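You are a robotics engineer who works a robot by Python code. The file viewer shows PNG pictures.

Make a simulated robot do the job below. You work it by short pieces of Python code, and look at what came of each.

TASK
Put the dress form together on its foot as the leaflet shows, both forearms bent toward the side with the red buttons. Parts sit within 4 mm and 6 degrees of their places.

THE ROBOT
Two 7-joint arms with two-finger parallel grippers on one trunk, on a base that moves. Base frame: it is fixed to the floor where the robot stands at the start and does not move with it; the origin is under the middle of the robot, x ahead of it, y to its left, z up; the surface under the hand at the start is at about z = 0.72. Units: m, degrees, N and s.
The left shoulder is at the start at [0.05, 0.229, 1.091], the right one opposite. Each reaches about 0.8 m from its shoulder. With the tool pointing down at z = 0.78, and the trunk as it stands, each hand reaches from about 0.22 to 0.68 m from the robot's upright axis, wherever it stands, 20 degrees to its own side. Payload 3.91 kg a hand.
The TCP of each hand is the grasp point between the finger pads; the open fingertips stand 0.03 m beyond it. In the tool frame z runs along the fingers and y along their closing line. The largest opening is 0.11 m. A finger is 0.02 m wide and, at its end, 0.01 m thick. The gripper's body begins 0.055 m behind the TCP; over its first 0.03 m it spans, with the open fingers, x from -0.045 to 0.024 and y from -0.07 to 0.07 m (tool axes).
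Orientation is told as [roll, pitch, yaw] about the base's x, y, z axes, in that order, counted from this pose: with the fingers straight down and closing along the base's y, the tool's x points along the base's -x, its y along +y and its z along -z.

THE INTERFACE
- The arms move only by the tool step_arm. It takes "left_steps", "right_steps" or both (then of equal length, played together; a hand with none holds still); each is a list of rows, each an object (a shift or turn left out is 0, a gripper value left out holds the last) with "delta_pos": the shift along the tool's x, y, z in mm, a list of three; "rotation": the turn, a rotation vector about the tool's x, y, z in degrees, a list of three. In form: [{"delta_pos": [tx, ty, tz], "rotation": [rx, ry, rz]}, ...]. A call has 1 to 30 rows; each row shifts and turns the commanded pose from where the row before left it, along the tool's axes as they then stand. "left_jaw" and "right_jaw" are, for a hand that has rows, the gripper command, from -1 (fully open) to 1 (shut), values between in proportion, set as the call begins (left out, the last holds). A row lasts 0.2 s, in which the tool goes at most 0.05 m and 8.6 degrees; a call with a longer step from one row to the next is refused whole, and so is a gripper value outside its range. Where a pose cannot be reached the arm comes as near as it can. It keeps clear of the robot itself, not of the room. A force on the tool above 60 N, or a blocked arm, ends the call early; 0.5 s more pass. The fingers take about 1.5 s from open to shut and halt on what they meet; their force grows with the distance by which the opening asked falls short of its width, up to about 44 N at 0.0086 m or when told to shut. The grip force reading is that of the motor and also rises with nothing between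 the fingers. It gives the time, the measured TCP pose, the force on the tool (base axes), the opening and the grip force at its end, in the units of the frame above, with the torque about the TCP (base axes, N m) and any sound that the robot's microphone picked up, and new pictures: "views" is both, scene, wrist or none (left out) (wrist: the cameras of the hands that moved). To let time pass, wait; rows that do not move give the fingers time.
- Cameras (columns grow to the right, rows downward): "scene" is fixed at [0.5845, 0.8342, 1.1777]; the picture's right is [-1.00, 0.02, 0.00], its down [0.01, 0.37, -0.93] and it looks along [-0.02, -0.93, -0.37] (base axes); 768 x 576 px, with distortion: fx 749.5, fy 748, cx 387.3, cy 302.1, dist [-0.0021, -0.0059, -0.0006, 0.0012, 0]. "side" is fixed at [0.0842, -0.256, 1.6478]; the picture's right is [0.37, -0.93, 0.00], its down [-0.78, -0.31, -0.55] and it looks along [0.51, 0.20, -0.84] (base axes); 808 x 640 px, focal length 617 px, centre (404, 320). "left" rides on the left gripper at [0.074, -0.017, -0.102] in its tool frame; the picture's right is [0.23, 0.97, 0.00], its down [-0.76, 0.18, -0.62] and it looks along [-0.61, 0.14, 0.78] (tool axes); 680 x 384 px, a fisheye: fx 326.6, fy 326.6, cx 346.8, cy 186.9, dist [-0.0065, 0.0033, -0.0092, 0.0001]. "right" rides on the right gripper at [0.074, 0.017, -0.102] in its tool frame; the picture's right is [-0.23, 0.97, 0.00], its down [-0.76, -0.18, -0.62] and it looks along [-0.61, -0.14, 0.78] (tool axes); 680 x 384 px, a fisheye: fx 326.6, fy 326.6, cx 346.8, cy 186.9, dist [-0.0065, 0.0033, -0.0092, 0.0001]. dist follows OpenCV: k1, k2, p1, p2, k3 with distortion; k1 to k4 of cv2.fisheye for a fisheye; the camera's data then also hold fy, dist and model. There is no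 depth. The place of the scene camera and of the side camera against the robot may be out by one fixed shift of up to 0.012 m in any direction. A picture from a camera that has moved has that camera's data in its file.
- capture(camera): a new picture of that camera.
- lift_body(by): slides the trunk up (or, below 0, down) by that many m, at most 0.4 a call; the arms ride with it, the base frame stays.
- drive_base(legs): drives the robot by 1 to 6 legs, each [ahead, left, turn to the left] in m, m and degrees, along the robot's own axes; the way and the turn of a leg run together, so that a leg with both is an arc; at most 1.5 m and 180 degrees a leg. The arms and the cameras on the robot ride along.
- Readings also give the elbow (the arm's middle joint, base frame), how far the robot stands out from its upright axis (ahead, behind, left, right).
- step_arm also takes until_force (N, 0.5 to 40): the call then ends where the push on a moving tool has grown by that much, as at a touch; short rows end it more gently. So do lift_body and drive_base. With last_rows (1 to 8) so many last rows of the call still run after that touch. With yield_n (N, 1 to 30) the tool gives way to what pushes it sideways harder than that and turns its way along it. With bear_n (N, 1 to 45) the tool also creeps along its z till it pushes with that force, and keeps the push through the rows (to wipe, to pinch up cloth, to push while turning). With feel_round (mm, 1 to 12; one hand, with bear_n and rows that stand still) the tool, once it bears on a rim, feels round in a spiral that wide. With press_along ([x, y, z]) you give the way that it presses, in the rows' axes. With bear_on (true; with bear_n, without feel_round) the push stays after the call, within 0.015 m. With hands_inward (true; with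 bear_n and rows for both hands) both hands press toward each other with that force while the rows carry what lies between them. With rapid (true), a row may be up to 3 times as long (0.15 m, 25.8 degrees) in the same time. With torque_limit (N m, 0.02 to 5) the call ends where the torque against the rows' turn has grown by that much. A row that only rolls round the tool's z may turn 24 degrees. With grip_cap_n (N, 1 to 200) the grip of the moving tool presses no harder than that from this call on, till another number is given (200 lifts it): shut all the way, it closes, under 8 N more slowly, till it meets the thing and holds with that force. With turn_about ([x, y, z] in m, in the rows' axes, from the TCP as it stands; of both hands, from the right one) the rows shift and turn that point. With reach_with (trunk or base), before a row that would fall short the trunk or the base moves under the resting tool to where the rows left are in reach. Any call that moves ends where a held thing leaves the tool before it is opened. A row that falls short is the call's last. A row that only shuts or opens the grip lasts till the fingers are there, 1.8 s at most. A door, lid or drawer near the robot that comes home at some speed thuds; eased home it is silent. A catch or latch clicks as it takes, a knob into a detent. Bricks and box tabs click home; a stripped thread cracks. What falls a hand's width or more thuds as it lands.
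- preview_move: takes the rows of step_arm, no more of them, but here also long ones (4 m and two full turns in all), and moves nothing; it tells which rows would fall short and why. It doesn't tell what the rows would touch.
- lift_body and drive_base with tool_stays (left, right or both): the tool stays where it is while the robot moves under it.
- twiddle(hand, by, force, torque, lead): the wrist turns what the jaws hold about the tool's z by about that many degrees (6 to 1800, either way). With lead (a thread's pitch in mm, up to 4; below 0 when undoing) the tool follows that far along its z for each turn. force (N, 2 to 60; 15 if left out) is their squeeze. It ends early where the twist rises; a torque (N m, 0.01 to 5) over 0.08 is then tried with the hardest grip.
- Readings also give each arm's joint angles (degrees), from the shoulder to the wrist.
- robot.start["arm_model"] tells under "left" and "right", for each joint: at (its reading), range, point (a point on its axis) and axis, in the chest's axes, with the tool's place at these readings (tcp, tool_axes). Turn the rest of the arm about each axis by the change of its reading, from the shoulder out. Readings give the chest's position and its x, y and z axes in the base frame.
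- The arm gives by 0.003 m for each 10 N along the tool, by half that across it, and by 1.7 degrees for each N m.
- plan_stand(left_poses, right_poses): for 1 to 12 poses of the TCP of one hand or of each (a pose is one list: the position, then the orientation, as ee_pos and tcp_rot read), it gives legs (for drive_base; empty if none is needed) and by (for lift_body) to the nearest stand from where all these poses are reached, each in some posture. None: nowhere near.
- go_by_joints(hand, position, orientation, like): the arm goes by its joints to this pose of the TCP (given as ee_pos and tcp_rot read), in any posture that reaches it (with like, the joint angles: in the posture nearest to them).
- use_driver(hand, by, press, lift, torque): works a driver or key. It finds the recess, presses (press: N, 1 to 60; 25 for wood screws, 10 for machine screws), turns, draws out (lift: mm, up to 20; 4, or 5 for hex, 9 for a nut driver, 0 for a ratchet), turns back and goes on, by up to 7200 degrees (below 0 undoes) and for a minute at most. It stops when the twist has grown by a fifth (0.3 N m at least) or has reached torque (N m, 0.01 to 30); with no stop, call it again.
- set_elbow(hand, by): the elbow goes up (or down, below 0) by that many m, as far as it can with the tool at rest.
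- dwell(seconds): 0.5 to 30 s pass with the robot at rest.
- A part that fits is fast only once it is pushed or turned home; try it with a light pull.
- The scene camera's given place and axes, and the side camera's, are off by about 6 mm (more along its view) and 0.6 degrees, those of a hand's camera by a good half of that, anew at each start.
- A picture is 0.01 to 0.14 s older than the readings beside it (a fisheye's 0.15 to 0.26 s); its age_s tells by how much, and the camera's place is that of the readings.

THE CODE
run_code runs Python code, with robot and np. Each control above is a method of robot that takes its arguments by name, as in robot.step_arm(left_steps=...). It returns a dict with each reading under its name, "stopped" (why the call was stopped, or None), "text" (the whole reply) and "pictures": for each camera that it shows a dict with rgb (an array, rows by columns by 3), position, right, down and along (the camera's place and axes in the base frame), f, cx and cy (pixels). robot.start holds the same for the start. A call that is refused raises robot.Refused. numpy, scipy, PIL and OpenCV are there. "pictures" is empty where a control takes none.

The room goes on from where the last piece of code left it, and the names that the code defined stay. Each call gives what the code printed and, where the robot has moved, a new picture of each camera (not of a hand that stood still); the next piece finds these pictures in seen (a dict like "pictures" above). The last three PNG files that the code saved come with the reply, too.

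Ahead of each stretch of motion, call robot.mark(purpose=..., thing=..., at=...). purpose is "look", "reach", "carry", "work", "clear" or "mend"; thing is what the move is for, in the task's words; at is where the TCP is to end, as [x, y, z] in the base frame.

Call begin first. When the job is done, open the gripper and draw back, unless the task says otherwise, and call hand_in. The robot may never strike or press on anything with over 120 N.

Request:
begin()

```text
The code runs in /workdir/runs/start0.
time: 0.0
left_ee_pos: [0.4452, 0.1797, 1.06]
left_tcp_rot: [0.0, 0.0, 0.1]
left_contact_force: [0.7, 0.0, 0.0]
left_torque: [-0.01, -0.01, 0.01]
left_width: 0.11
left_finger_force: 0.1
left_joint angles: [101.0, 40.5, -75.3, 98.2, -77.9, 110.1, -118.9]
left_elbow: [0.2933, 0.4151, 1.141]
right_ee_pos: [0.4199, -0.1888, 0.9897]
right_tcp_rot: [0.1, 0.0, -0.1]
right_contact_force: [0.7, -0.9, 1.2]
right_torque: [0.02, -0.04, 0.01]
right_width: 0.1099
right_finger_force: 0.0
right_joint angles: [78.4, 42.7, -58.3, 110.2, -90.1, 115.2, -114.9]
right_elbow: [0.2886, -0.4283, 1.0563]
trunk travel left (down, up): [-0.311, 0.192]
robot x, y, heading: [-0.0011, 0.0, -0.2]
stands out: [0.492, 0.295, 0.484, 0.497]
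chest position: [-0.0002, -0.0004, 1.0916]
chest axes: [[1.0, 0.0, 0.0], [0.0, 1.0, 0.0], [0.0, 0.0, 1.0]]
at 0 s; pictures: scene, right, left, side
```

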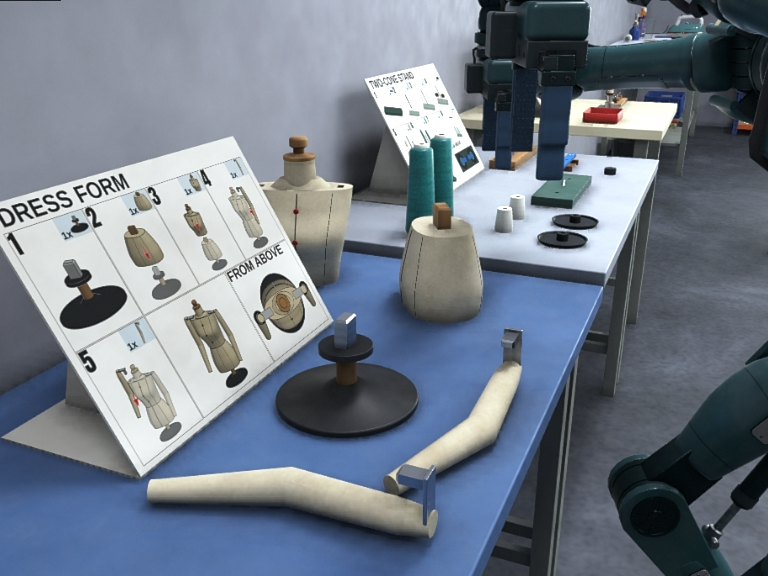

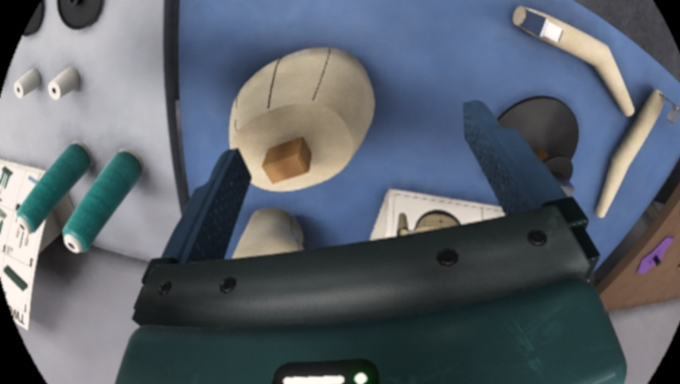

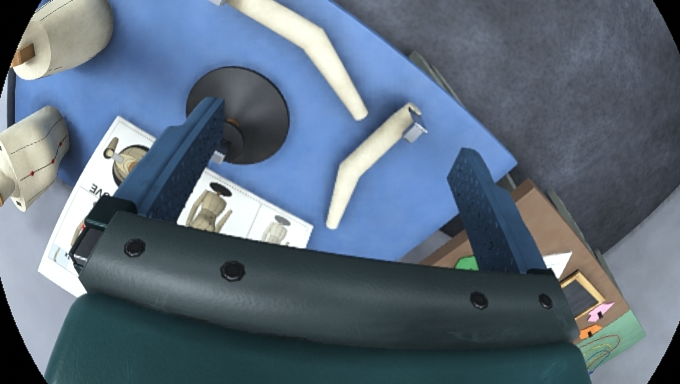

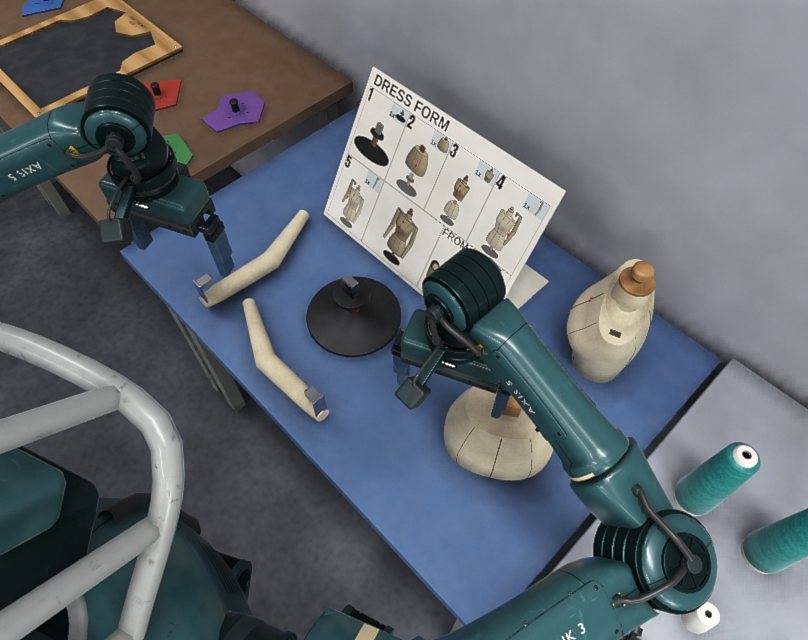

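```python
import cv2, pickle
from PIL import Image
P=robot.start['pictures']
print(robot.start.keys())
for k,v in P.items():
    print(k,{a:(b if a!='rgb' else b.shape) for a,b in v.items()})
    Image.fromarray(v['rgb']).save(f's0_{k}.png')
def crop(p,box,name,s=4):
    im=Image.fromarray(p['rgb'] if isinstance(p,dict) else p).crop(box)
    im=im.resize((int(im.width*s),int(im.height*s)),Image.BICUBIC); im.save(name)
crop(P['scene'],(0,120,360,490),'a.png',3.5)
crop(P['side'],(310,55,580,320),'b.png',4)
print(robot.start['arm_model'])
```

```text
dict_keys(['stopped', 'text', 'time', 'left_ee_pos', 'left_tcp_rot', 'left_contact_force', 'left_torque', 'left_width', 'left_finger_force', 'left_joint angles', 'left_elbow', 'right_ee_pos', 'right_tcp_rot', 'right_contact_force', 'right_torque', 'right_width', 'right_finger_force', 'right_joint angles', 'right_elbow', 'trunk travel left (down, up)', 'robot x, y, heading', 'stands out', 'chest position', 'chest axes', 'pictures', 'arm_model'])
scene {'position': array([0.5845, 0.8342, 1.1777]), 'right': array([-0.9997,  0.0247,  0.    ]), 'down': array([ 0.0091,  0.3675, -0.93  ]), 'along': array([-0.023 , -0.9297, -0.3677]), 'f': 749.5, 'cx': 387.3, 'cy': 302.1, 'fy': 748.0, 'dist': array([-0.0021, -0.0059, -0.0006,  0.0012,  0.    ]), 'model': 'radial', 'age_s': 0.084, 'rgb': (576, 768, 3)}
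right {'position': array([ 0.3455, -0.1723,  1.0911]), 'right': array([ 2.262e-01,  9.741e-01, -2.000e-04]), 'down': array([ 0.7617, -0.1768,  0.6234]), 'along': array([ 0.6071, -0.1412, -0.782 ]), 'f': 326.6, 'cx': 346.8, 'cy': 186.9, 'fy': 326.6, 'dist': array([-0.0065,  0.0033, -0.0092,  0.0001]), 'model': 'fisheye', 'age_s': 0.222, 'rgb': (384, 680, 3)}
left {'position': array([0.3729, 0.161 , 1.1622]), 'right': array([-0.229 ,  0.9734,  0.0015]), 'down': array([0.7613, 0.1782, 0.6235]), 'along': array([ 0.6066,  0.144 , -0.7819]), 'f': 326.6, 'cx': 346.8, 'cy': 186.9, 'fy': 326.6, 'dist': array([-0.0065,  0.0033, -0.0092,  0.0001]), 'model': 'fisheye', 'age_s': 0.19, 'rgb': (384, 680, 3)}
side {'position': array([ 0.0842, -0.256 ,  1.6478]), 'right': array([ 0.3655, -0.9308,  0.    ]), 'down': array([-0.7798, -0.3062, -0.5461]), 'along': array([ 0.5083,  0.1996, -0.8377]), 'f': 617.1, 'cx': 404.0, 'cy': 320.0, 'age_s': 0.1, 'rgb': (640, 808, 3)}
{'left': {'at': [101.04, 40.5, -75.33, 98.23, -77.9, 110.13, -118.95], 'range': [[-66.0, 170.0], [-23.0, 147.0], [-147.0, 147.0], [2.0, 144.0], [-164.0, 164.0], [-115.0, 115.0], [-172.0, 172.0]], 'point': [[0.05, 0.1646, 0.0], [0.05, 0.229, 0.0], [0.1194, 0.2894, 0.0135], [0.2927, 0.4156, 0.0525], [0.3529, 0.3476, 0.0895], [0.4458, 0.1801, 0.1597], [0.4458, 0.1801, 0.1047]], 'axis': [[0.0, -1.0, 0.0], [-0.1915, 0.0, 0.9815], [-0.7463, -0.6495, -0.1456], [0.3467, -0.1926, -0.918], [-0.4555, 0.821, -0.3443], [0.8744, 0.4852, 0.0001], [-0.0002, 0.0001, 1.0]], 'slides': [False, False, False, False, False, False, False], 'tcp': [0.4458, 0.1801, -0.0303], 'tool_axes': [[-1.0, -0.0014, -0.0002], [-0.0014, 1.0, -0.0001], [0.0002, -0.0001, -1.0]]}, 'right': {'at': [78.38, 42.66, -58.34, 110.17, -90.14, 115.15, -114.9], 'range': [[-66.0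, 170.0], [-23.0, 147.0], [-147.0, 147.0], [2.0, 144.0], [-164.0, 164.0], [-115.0, 115.0], [-172.0, 172.0]], 'point': [[0.05, -0.1646, 0.0], [0.05, -0.229, 0.0], [0.117, -0.292, -0.0138], [0.2867, -0.4265, -0.0379], [0.3414, -0.3561, 0.0028], [0.4192, -0.1886, 0.0894], [0.4192, -0.1886, 0.0344]], 'axis': [[0.0, -1.0, 0.0], [-0.2014, 0.0, -0.9795], [0.7203, -0.6776, -0.1481], [-0.1771, -0.386, 0.9053], [0.3811, 0.8212, 0.4247], [-0.907, 0.4212, -0.0006], [0.0003, -0.0006, -1.0]], 'slides': [False, False, False, False, False, False, False], 'tcp': [0.4193, -0.1887, -0.1006], 'tool_axes': [[-1.0, 0.0002, -0.0003], [0.0002, 1.0, -0.0006], [0.0003, -0.0006, -1.0]]}}
at 0 s; pictures: s0_side.png, a.png, b.png
```

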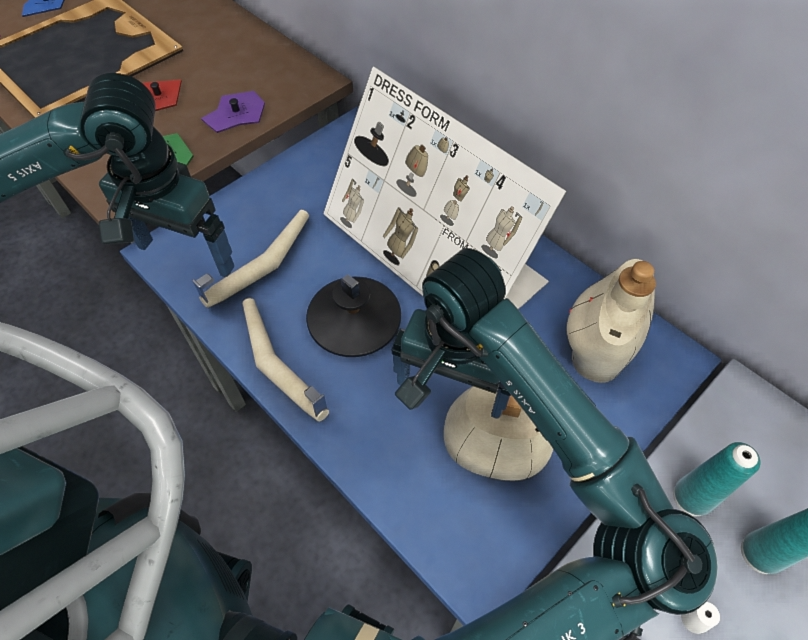

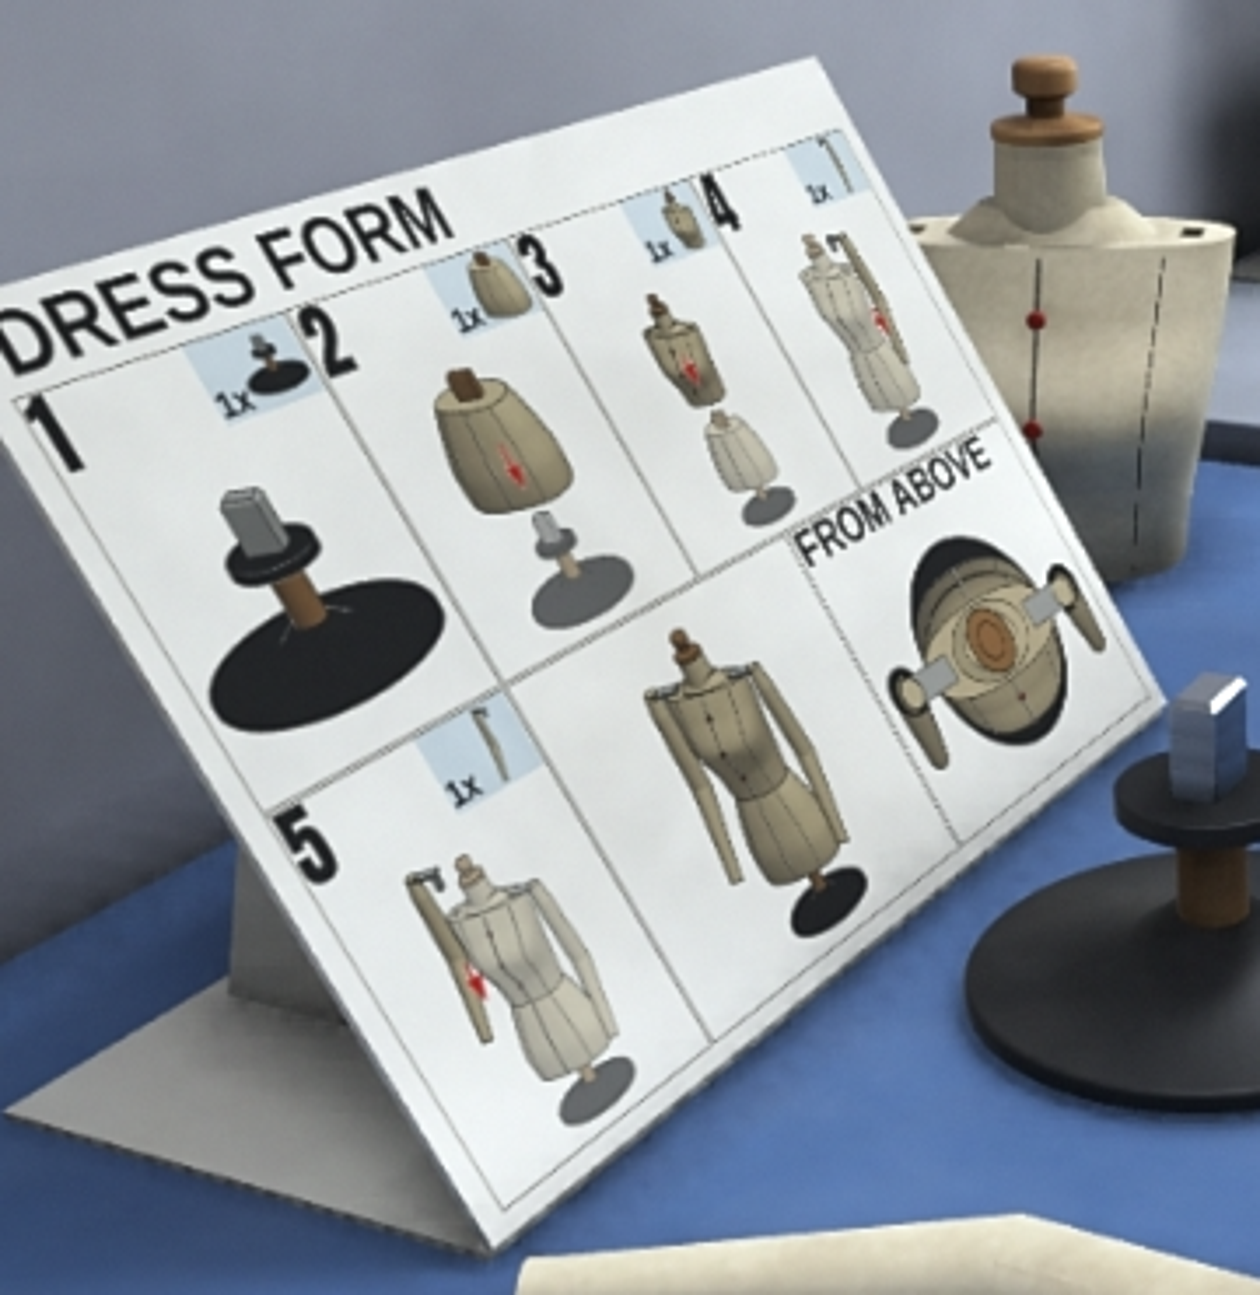

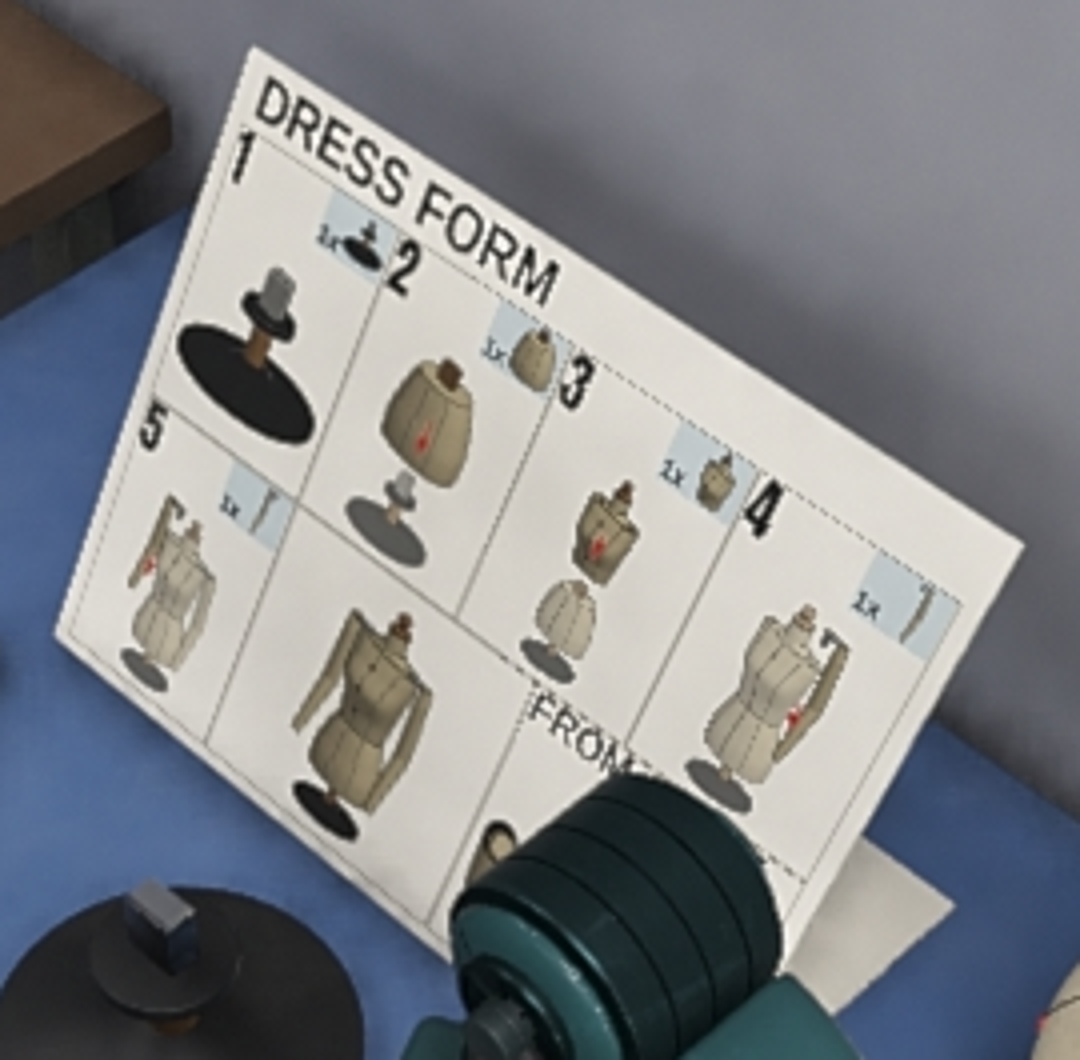

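```python
def cap(cam,n=6):
    ps=[robot.capture(camera=cam)['pictures'][cam] for i in range(n)]
    p=dict(ps[-1]); p['rgb']=np.clip(np.mean([q['rgb'].astype(float) for q in ps],0)+.5,0,255).astype(np.uint8)
    return p
A={c:cap(c,10) for c in ['scene','side','left','right']}
src=np.float32([[-17,204],[232.5,136],[334.5,320],[140,477]])
dst=np.float32([[0,0],[1500,0],[1500,1050],[0,1050]])
H=cv2.getPerspectiveTransform(src,dst)
Image.fromarray(cv2.warpPerspective(A['scene']['rgb'],H,(1500,1050),flags=cv2.INTER_CUBIC)).save('a.png')
crop(A['scene'],(250,120,530,340),'b.png',5)
crop(A['scene'],(270,295,550,555),'c.png',5)
```

```text
at 0 s; pictures: a.png, b.png, c.png
```

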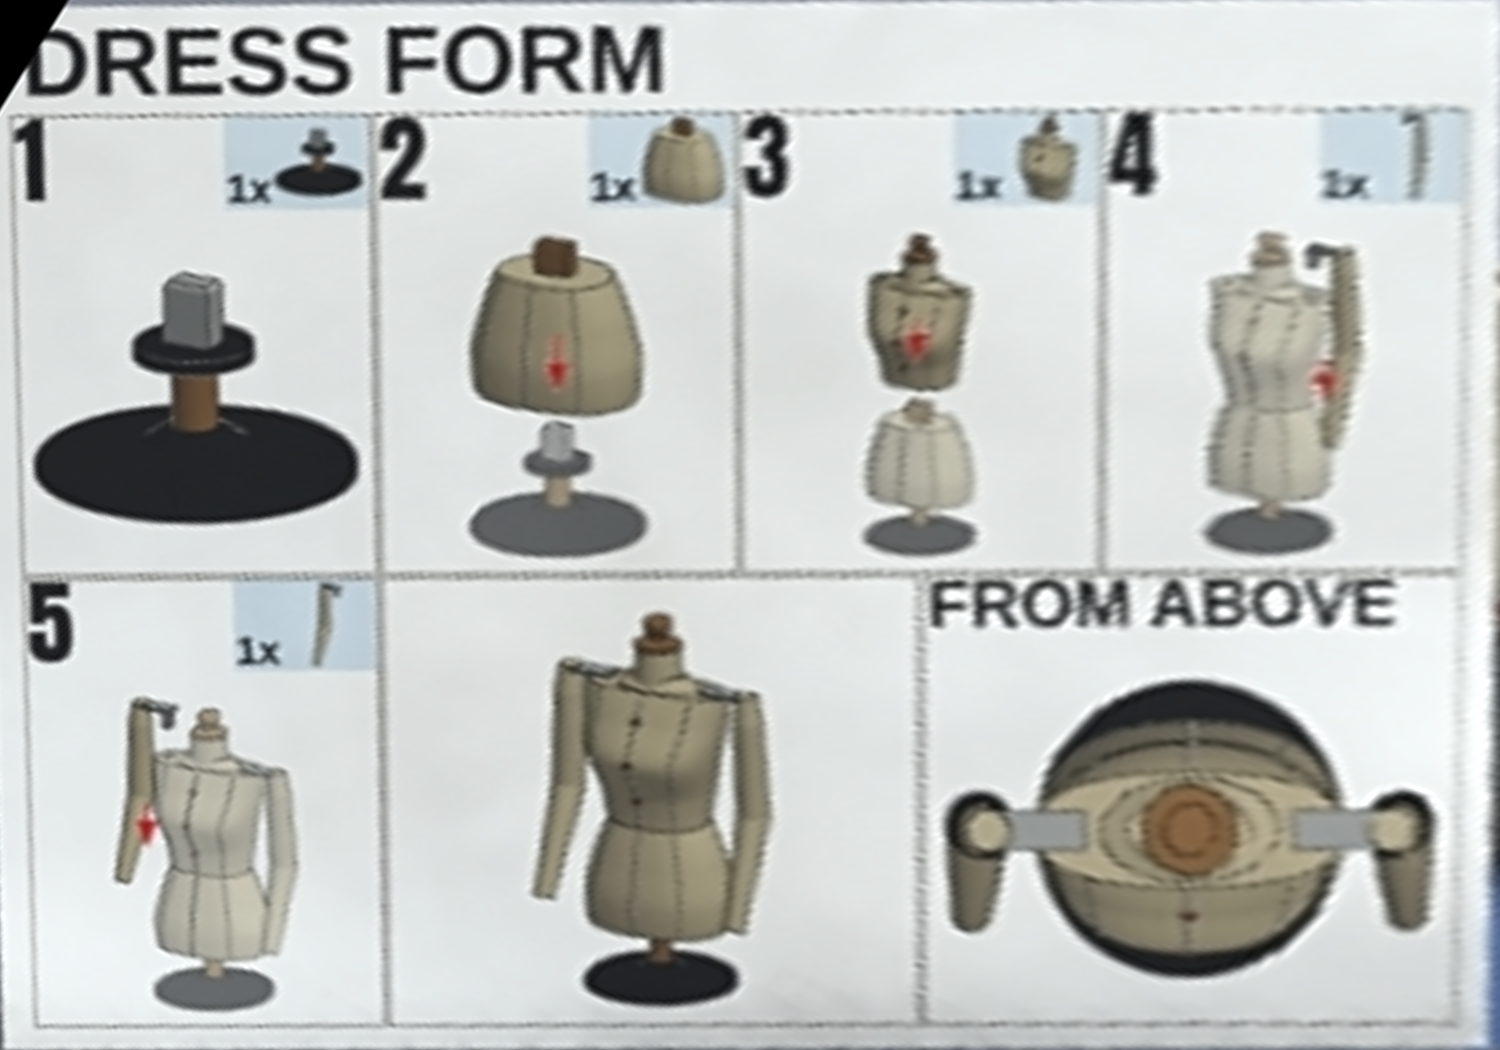

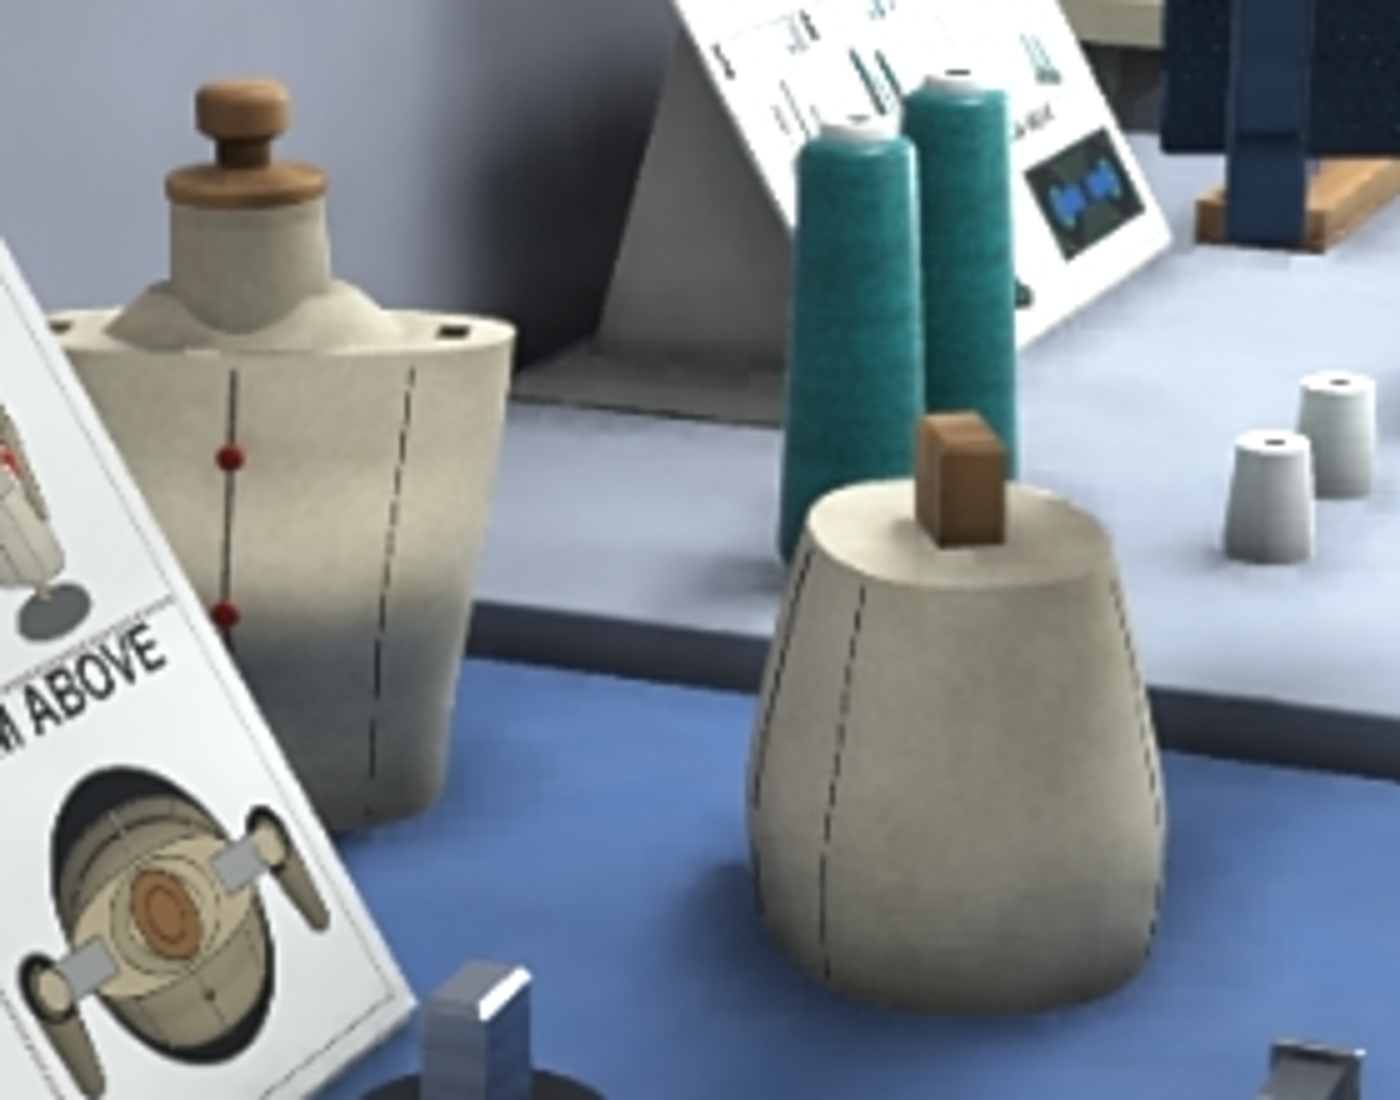

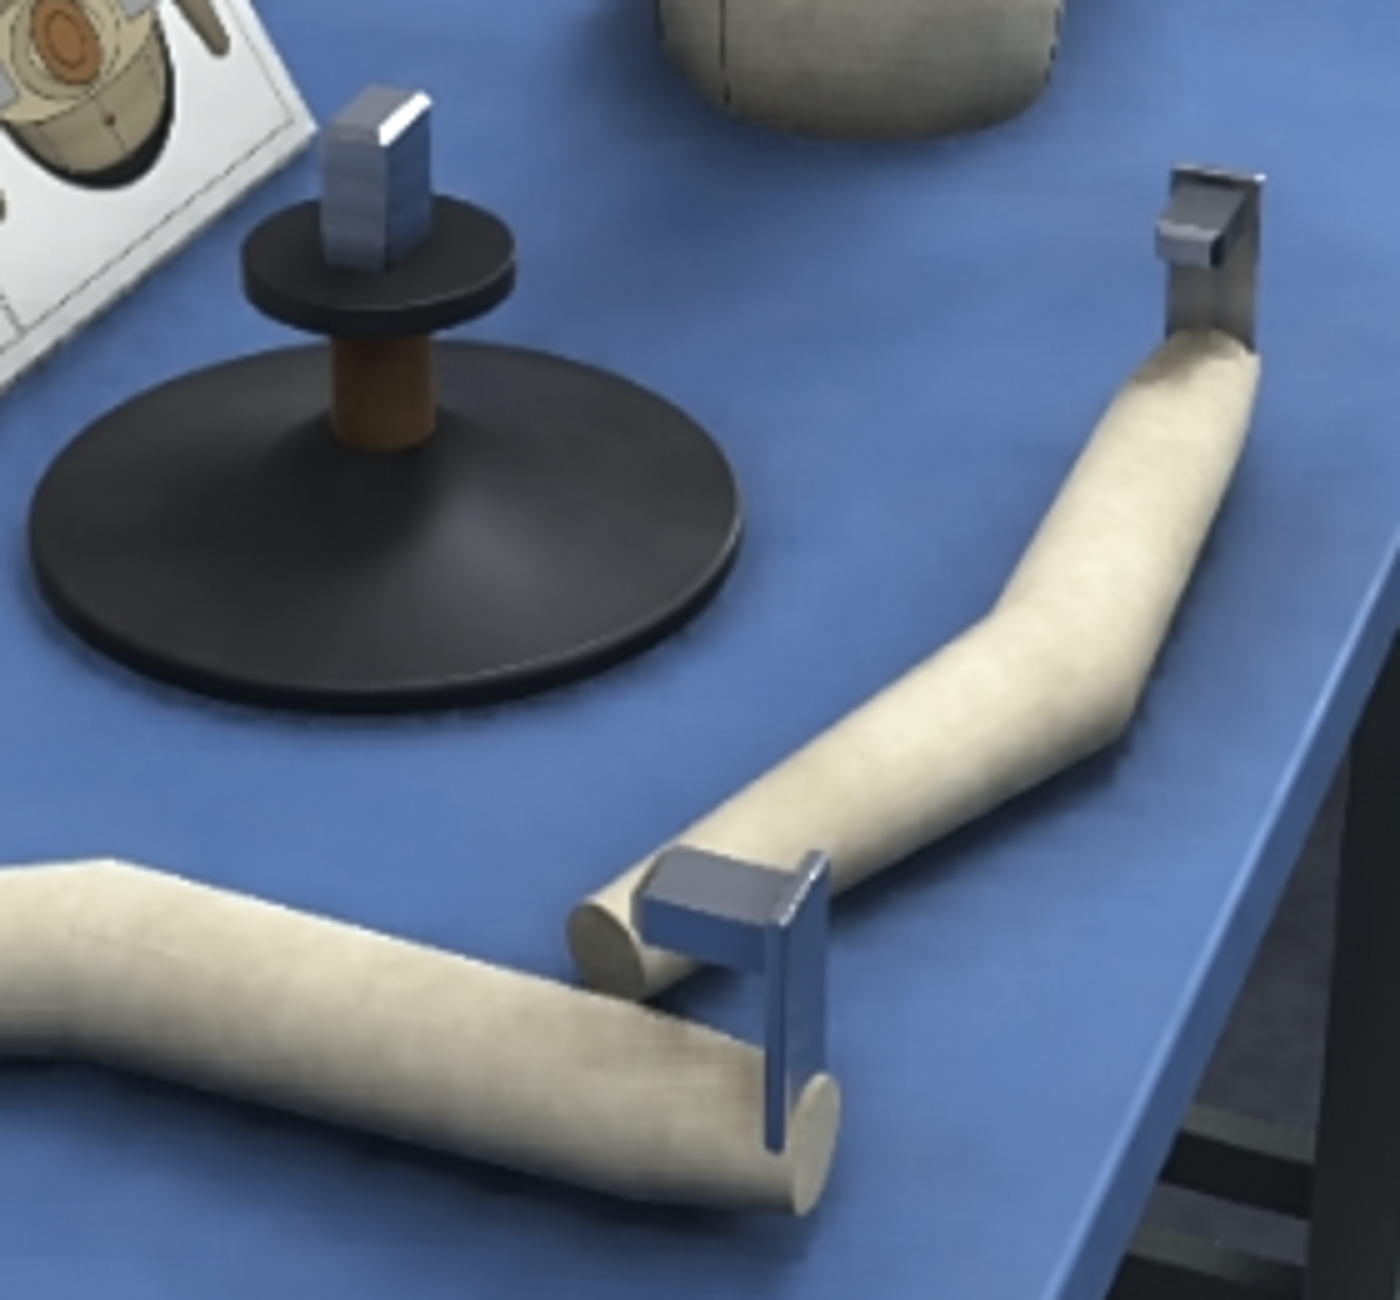

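```python
crop(A['side'],(180,195,420,435),'a.png',5)
crop(A['side'],(430,245,680,495),'b.png',5)
crop(A['right'],(0,0,680,384),'c.png',2.4)
```

```text
at 0 s; pictures: a.png, b.png, c.png
```

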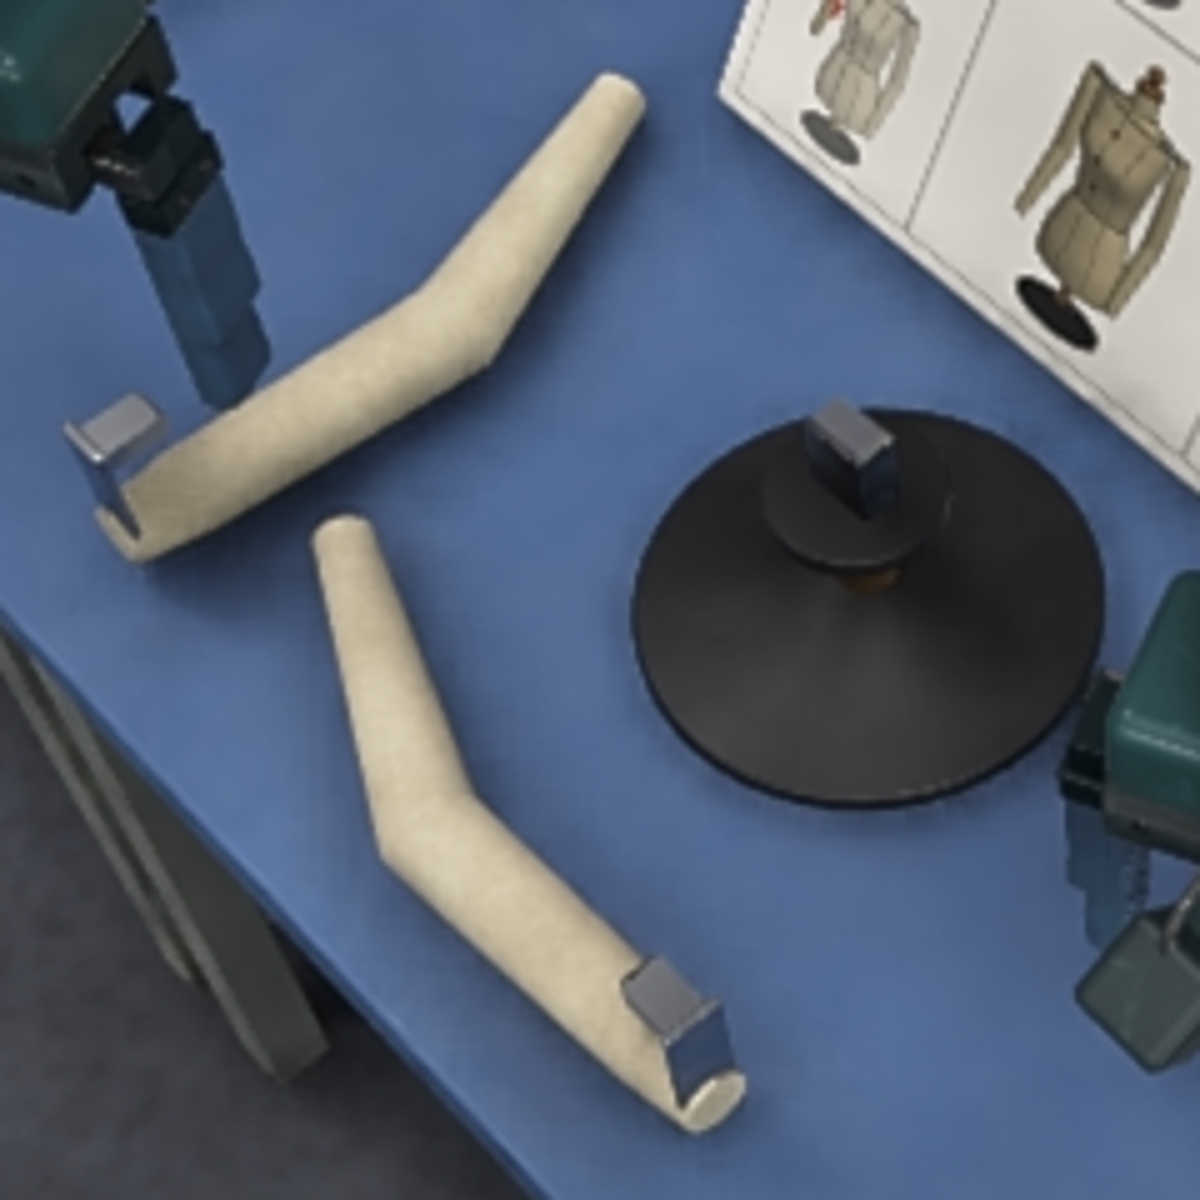

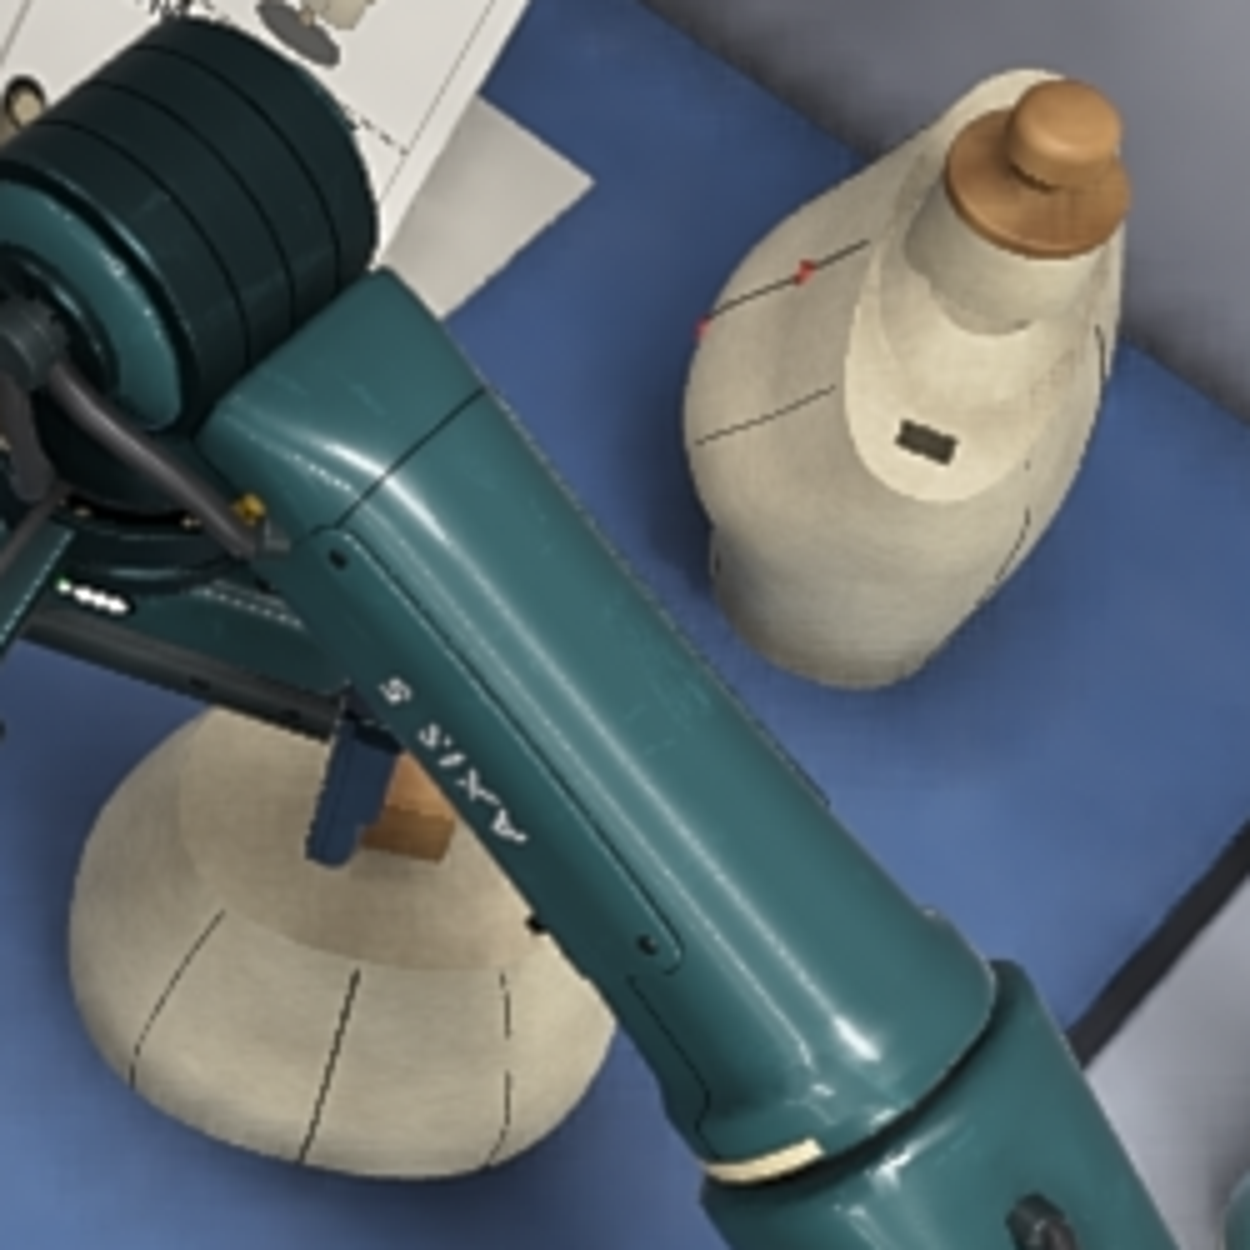

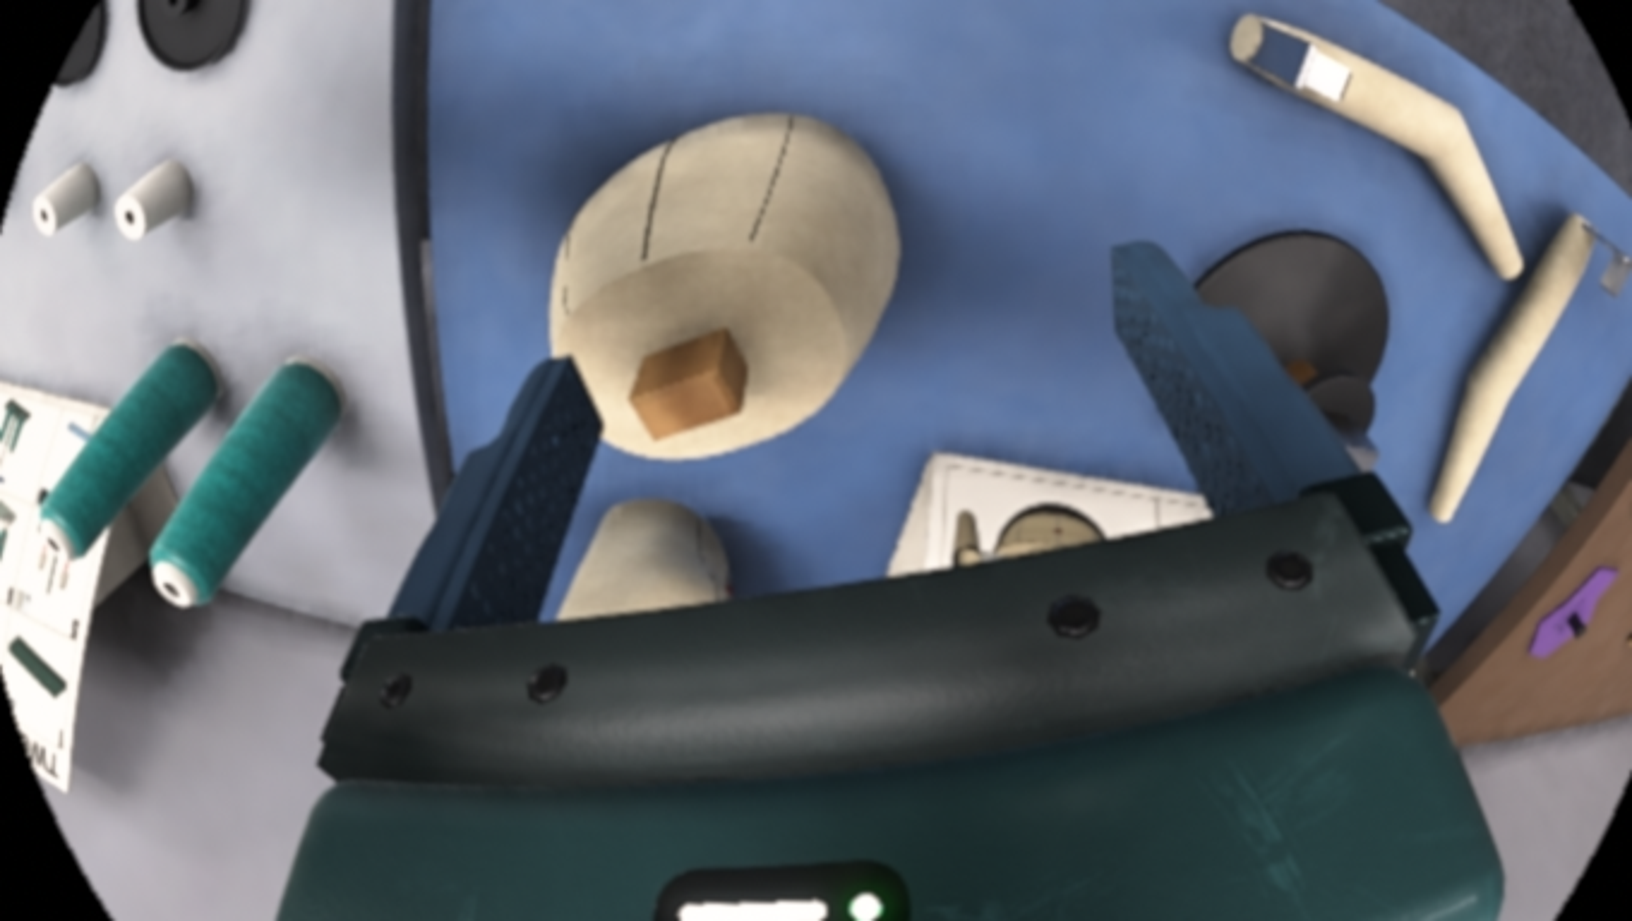

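```python
from scipy.spatial.transform import Rotation as Rot
from scipy.optimize import least_squares
from PIL import ImageDraw
np.set_printoptions(precision=4,suppress=True,linewidth=160)
def camR(p):
    M=np.array([p['right'],p['down'],p['along']],float)
    U,S,Vt=np.linalg.svd(M); return U@Vt
def Kof(p): return np.array([[p['f'],0,p['cx']],[0,p.get('fy',p['f']),p['cy']],[0,0,1.]])
def proj(p,X):
    X=np.atleast_2d(np.array(X,float)); Xc=(X-p['position'])@camR(p).T
    fx,fy=p['f'],p.get('fy',p['f'])
    m=p.get('model')
    if m=='fisheye':
        r=np.hypot(Xc[:,0],Xc[:,1])+1e-12; th=np.arctan2(r,Xc[:,2]); k=p['dist']
        td=th*(1+k[0]*th**2+k[1]*th**4+k[2]*th**6+k[3]*th**8)
        x=Xc[:,0]/r*td;y=Xc[:,1]/r*td
    else:
        x=Xc[:,0]/Xc[:,2];y=Xc[:,1]/Xc[:,2]
        if m=='radial':
            k1,k2,p1,p2,k3=p['dist'];r2=x*x+y*y;d=1+k1*r2+k2*r2**2+k3*r2**3
            x,y=x*d+2*p1*x*y+p2*(r2+2*x*x),y*d+p1*(r2+2*y*y)+2*p2*x*y
    return np.c_[fx*x+p['cx'],fy*y+p['cy']]
def ray(p,uv):
    uv=np.array(uv,float).reshape(-1,1,2); m=p.get('model')
    if m=='fisheye': n=cv2.fisheye.undistortPoints(uv,Kof(p),np.array(p['dist'],float))
    elif m=='radial': n=cv2.undistortPoints(uv,Kof(p),np.array(p['dist'],float))
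    else: n=cv2.undistortPoints(uv,Kof(p),None)
    n=n.reshape(-1,2); d=np.c_[n,np.ones(len(n))]@camR(p); d/=np.linalg.norm(d,axis=1)[:,None]
    return d[0] if len(d)==1 else d
def onz(p,uv,z):
    d=ray(p,uv); return p['position']+d*((z-p['position'][2])/d[...,2])[...,None]
def tri(obs):
    M=np.zeros((3,3));b=np.zeros(3)
    for p,uv in obs:
        d=ray(p,uv);Q=np.eye(3)-np.outer(d,d);M+=Q;b+=Q@p['position']
    X=np.linalg.solve(M,b)
    return X,[np.round(proj(p,X)[0]-uv,1) for p,uv in obs]
def tile(p,c,r=20,S=500,gam=1.0,lines=None,pts=None,label=''):
    x0,y0=int(round(c[0]))-r,int(round(c[1]))-r; s=S/(2*r)
    rgb=p['rgb']
    if gam!=1: rgb=(255*(rgb/255.)**gam).astype(np.uint8)
    im=Image.fromarray(rgb).crop((x0,y0,x0+2*r,y0+2*r)).resize((S,S),Image.BICUBIC)
    d=ImageDraw.Draw(im); st=5 if r<=25 else (10 if r<=60 else 20)
    f=lambda q:((q[0]-x0+.5)*s,(q[1]-y0+.5)*s)
    for u in range((x0//st+1)*st,x0+2*r,st):
        x=f((u,0))[0]; d.line([(x,0),(x,8)],fill='yellow'); d.text((x-8,9),str(u),fill='yellow')
    for v in range((y0//st+1)*st,y0+2*r,st):
        y=f((0,v))[1]; d.line([(0,y),(8,y)],fill='yellow'); d.text((10,y-5),str(v),fill='yellow')
    for L in lines or []:
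        q=proj(p,L); d.line([f(a) for a in q],fill=(0,255,0),width=1)
    if pts is not None:
        for a in proj(p,pts):
            x,y=f(a); d.ellipse([x-2,y-2,x+2,y+2],outline='red')
    d.text((S-90,S-14),label,fill='cyan')
    return im
def sheet(ts,name,n=3):
    S=ts[0].width; rows=(len(ts)+n-1)//n
    im=Image.new('RGB',(S*min(n,len(ts)),S*rows))
    for i,t in enumerate(ts): im.paste(t,((i%n)*S,(i//n)*S))
    im.save(name)
sc,sd,L0,R0=A['scene'],A['side'],A['left'],A['right']
print('foot peg top',tri([(sc,(345,316.5)),(sd,(349.7,280.5))]))
print('knob top',tri([(sc,(298,137.5)),(sd,(643.5,268.5))]))
print('slot near',tri([(sc,(340.3,185.7)),(sd,(614.8,333))]))
print('hip peg top',tri([(sc,(441,205.5)),(R0,(286.5,167))]))
print('leaflet bl',tri([(sc,(139.5,476.5)),(sd,(323.5,213.5)),(L0,(312,224))]))
print('leaflet br',tri([(sc,(333,320)),(R0,(389,188)),(L0,(117,116))]))
print('leaflet tr',tri([(sc,(232.5,135.5)),(sd,(565.5,190.5))]))
print('A hand end',tri([(sc,(390.7,484.5)),(sd,(247.5,301)),(L0,(362,117))]))
print('A top',tri([(sd,(322.7,414.5)),(R0,(519,16))]))
print('B top',tri([(sc,(432.7,523.3)),(sd,(203.7,301.5)),(L0,(415,107))]))
print('B hand',tri([(sc,(150,491)),(sd,(304,213.5)),(L0,(331,226))]))
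crop(L0,(0,0,680,384),'c.png',2.4)
```

```text
foot peg top (array([0.6115, 0.0444, 0.847 ]), [array([1.6, 0.9]), array([ 0.6, -1.1])])
knob top (array([ 0.6931, -0.3714,  0.9806]), [array([2.3, 2. ]), array([ 1.3, -3.3])])
slot near (array([ 0.6282, -0.3659,  0.9048]), [array([1.8, 1.3]), array([ 1.1, -2.3])])
hip peg top (array([ 0.4735, -0.248 ,  0.8992]), [array([3.2, 2.5]), array([-0.3,  8.1])])
leaflet bl (array([0.8118, 0.1987, 0.7374]), [array([4.7, 3.3]), array([1.1, 0.8]), array([0.3, 3.7])])
leaflet br (array([ 0.637 , -0.1767,  0.7438]), [array([1.4, 4.2]), array([2.4, 3.5]), array([-3. , -0.7])])
leaflet tr (array([ 0.773 , -0.2379,  1.0052]), [array([2.4, 2.4]), array([ 1. , -3.1])])
A hand end (array([0.5658, 0.2299, 0.75  ]), [array([ 0.5, -0.1]), array([ 0.7, -0.2]), array([ 0.7, -0.1])])
A top (array([0.4283, 0.0221, 0.7153]), [array([0.1, 0.5]), array([0.4, 0.5])])
B top (array([0.5313, 0.2965, 0.7563]), [array([ 0.2, -0.4]), array([0.6, 0.9]), array([0.9, 1.1])])
B hand (array([0.7936, 0.2319, 0.7458]), [array([2.7, 1.6]), array([ 0.9, -0.3]), array([0.4, 1.2])])
at 0 s; pictures: c.png
```

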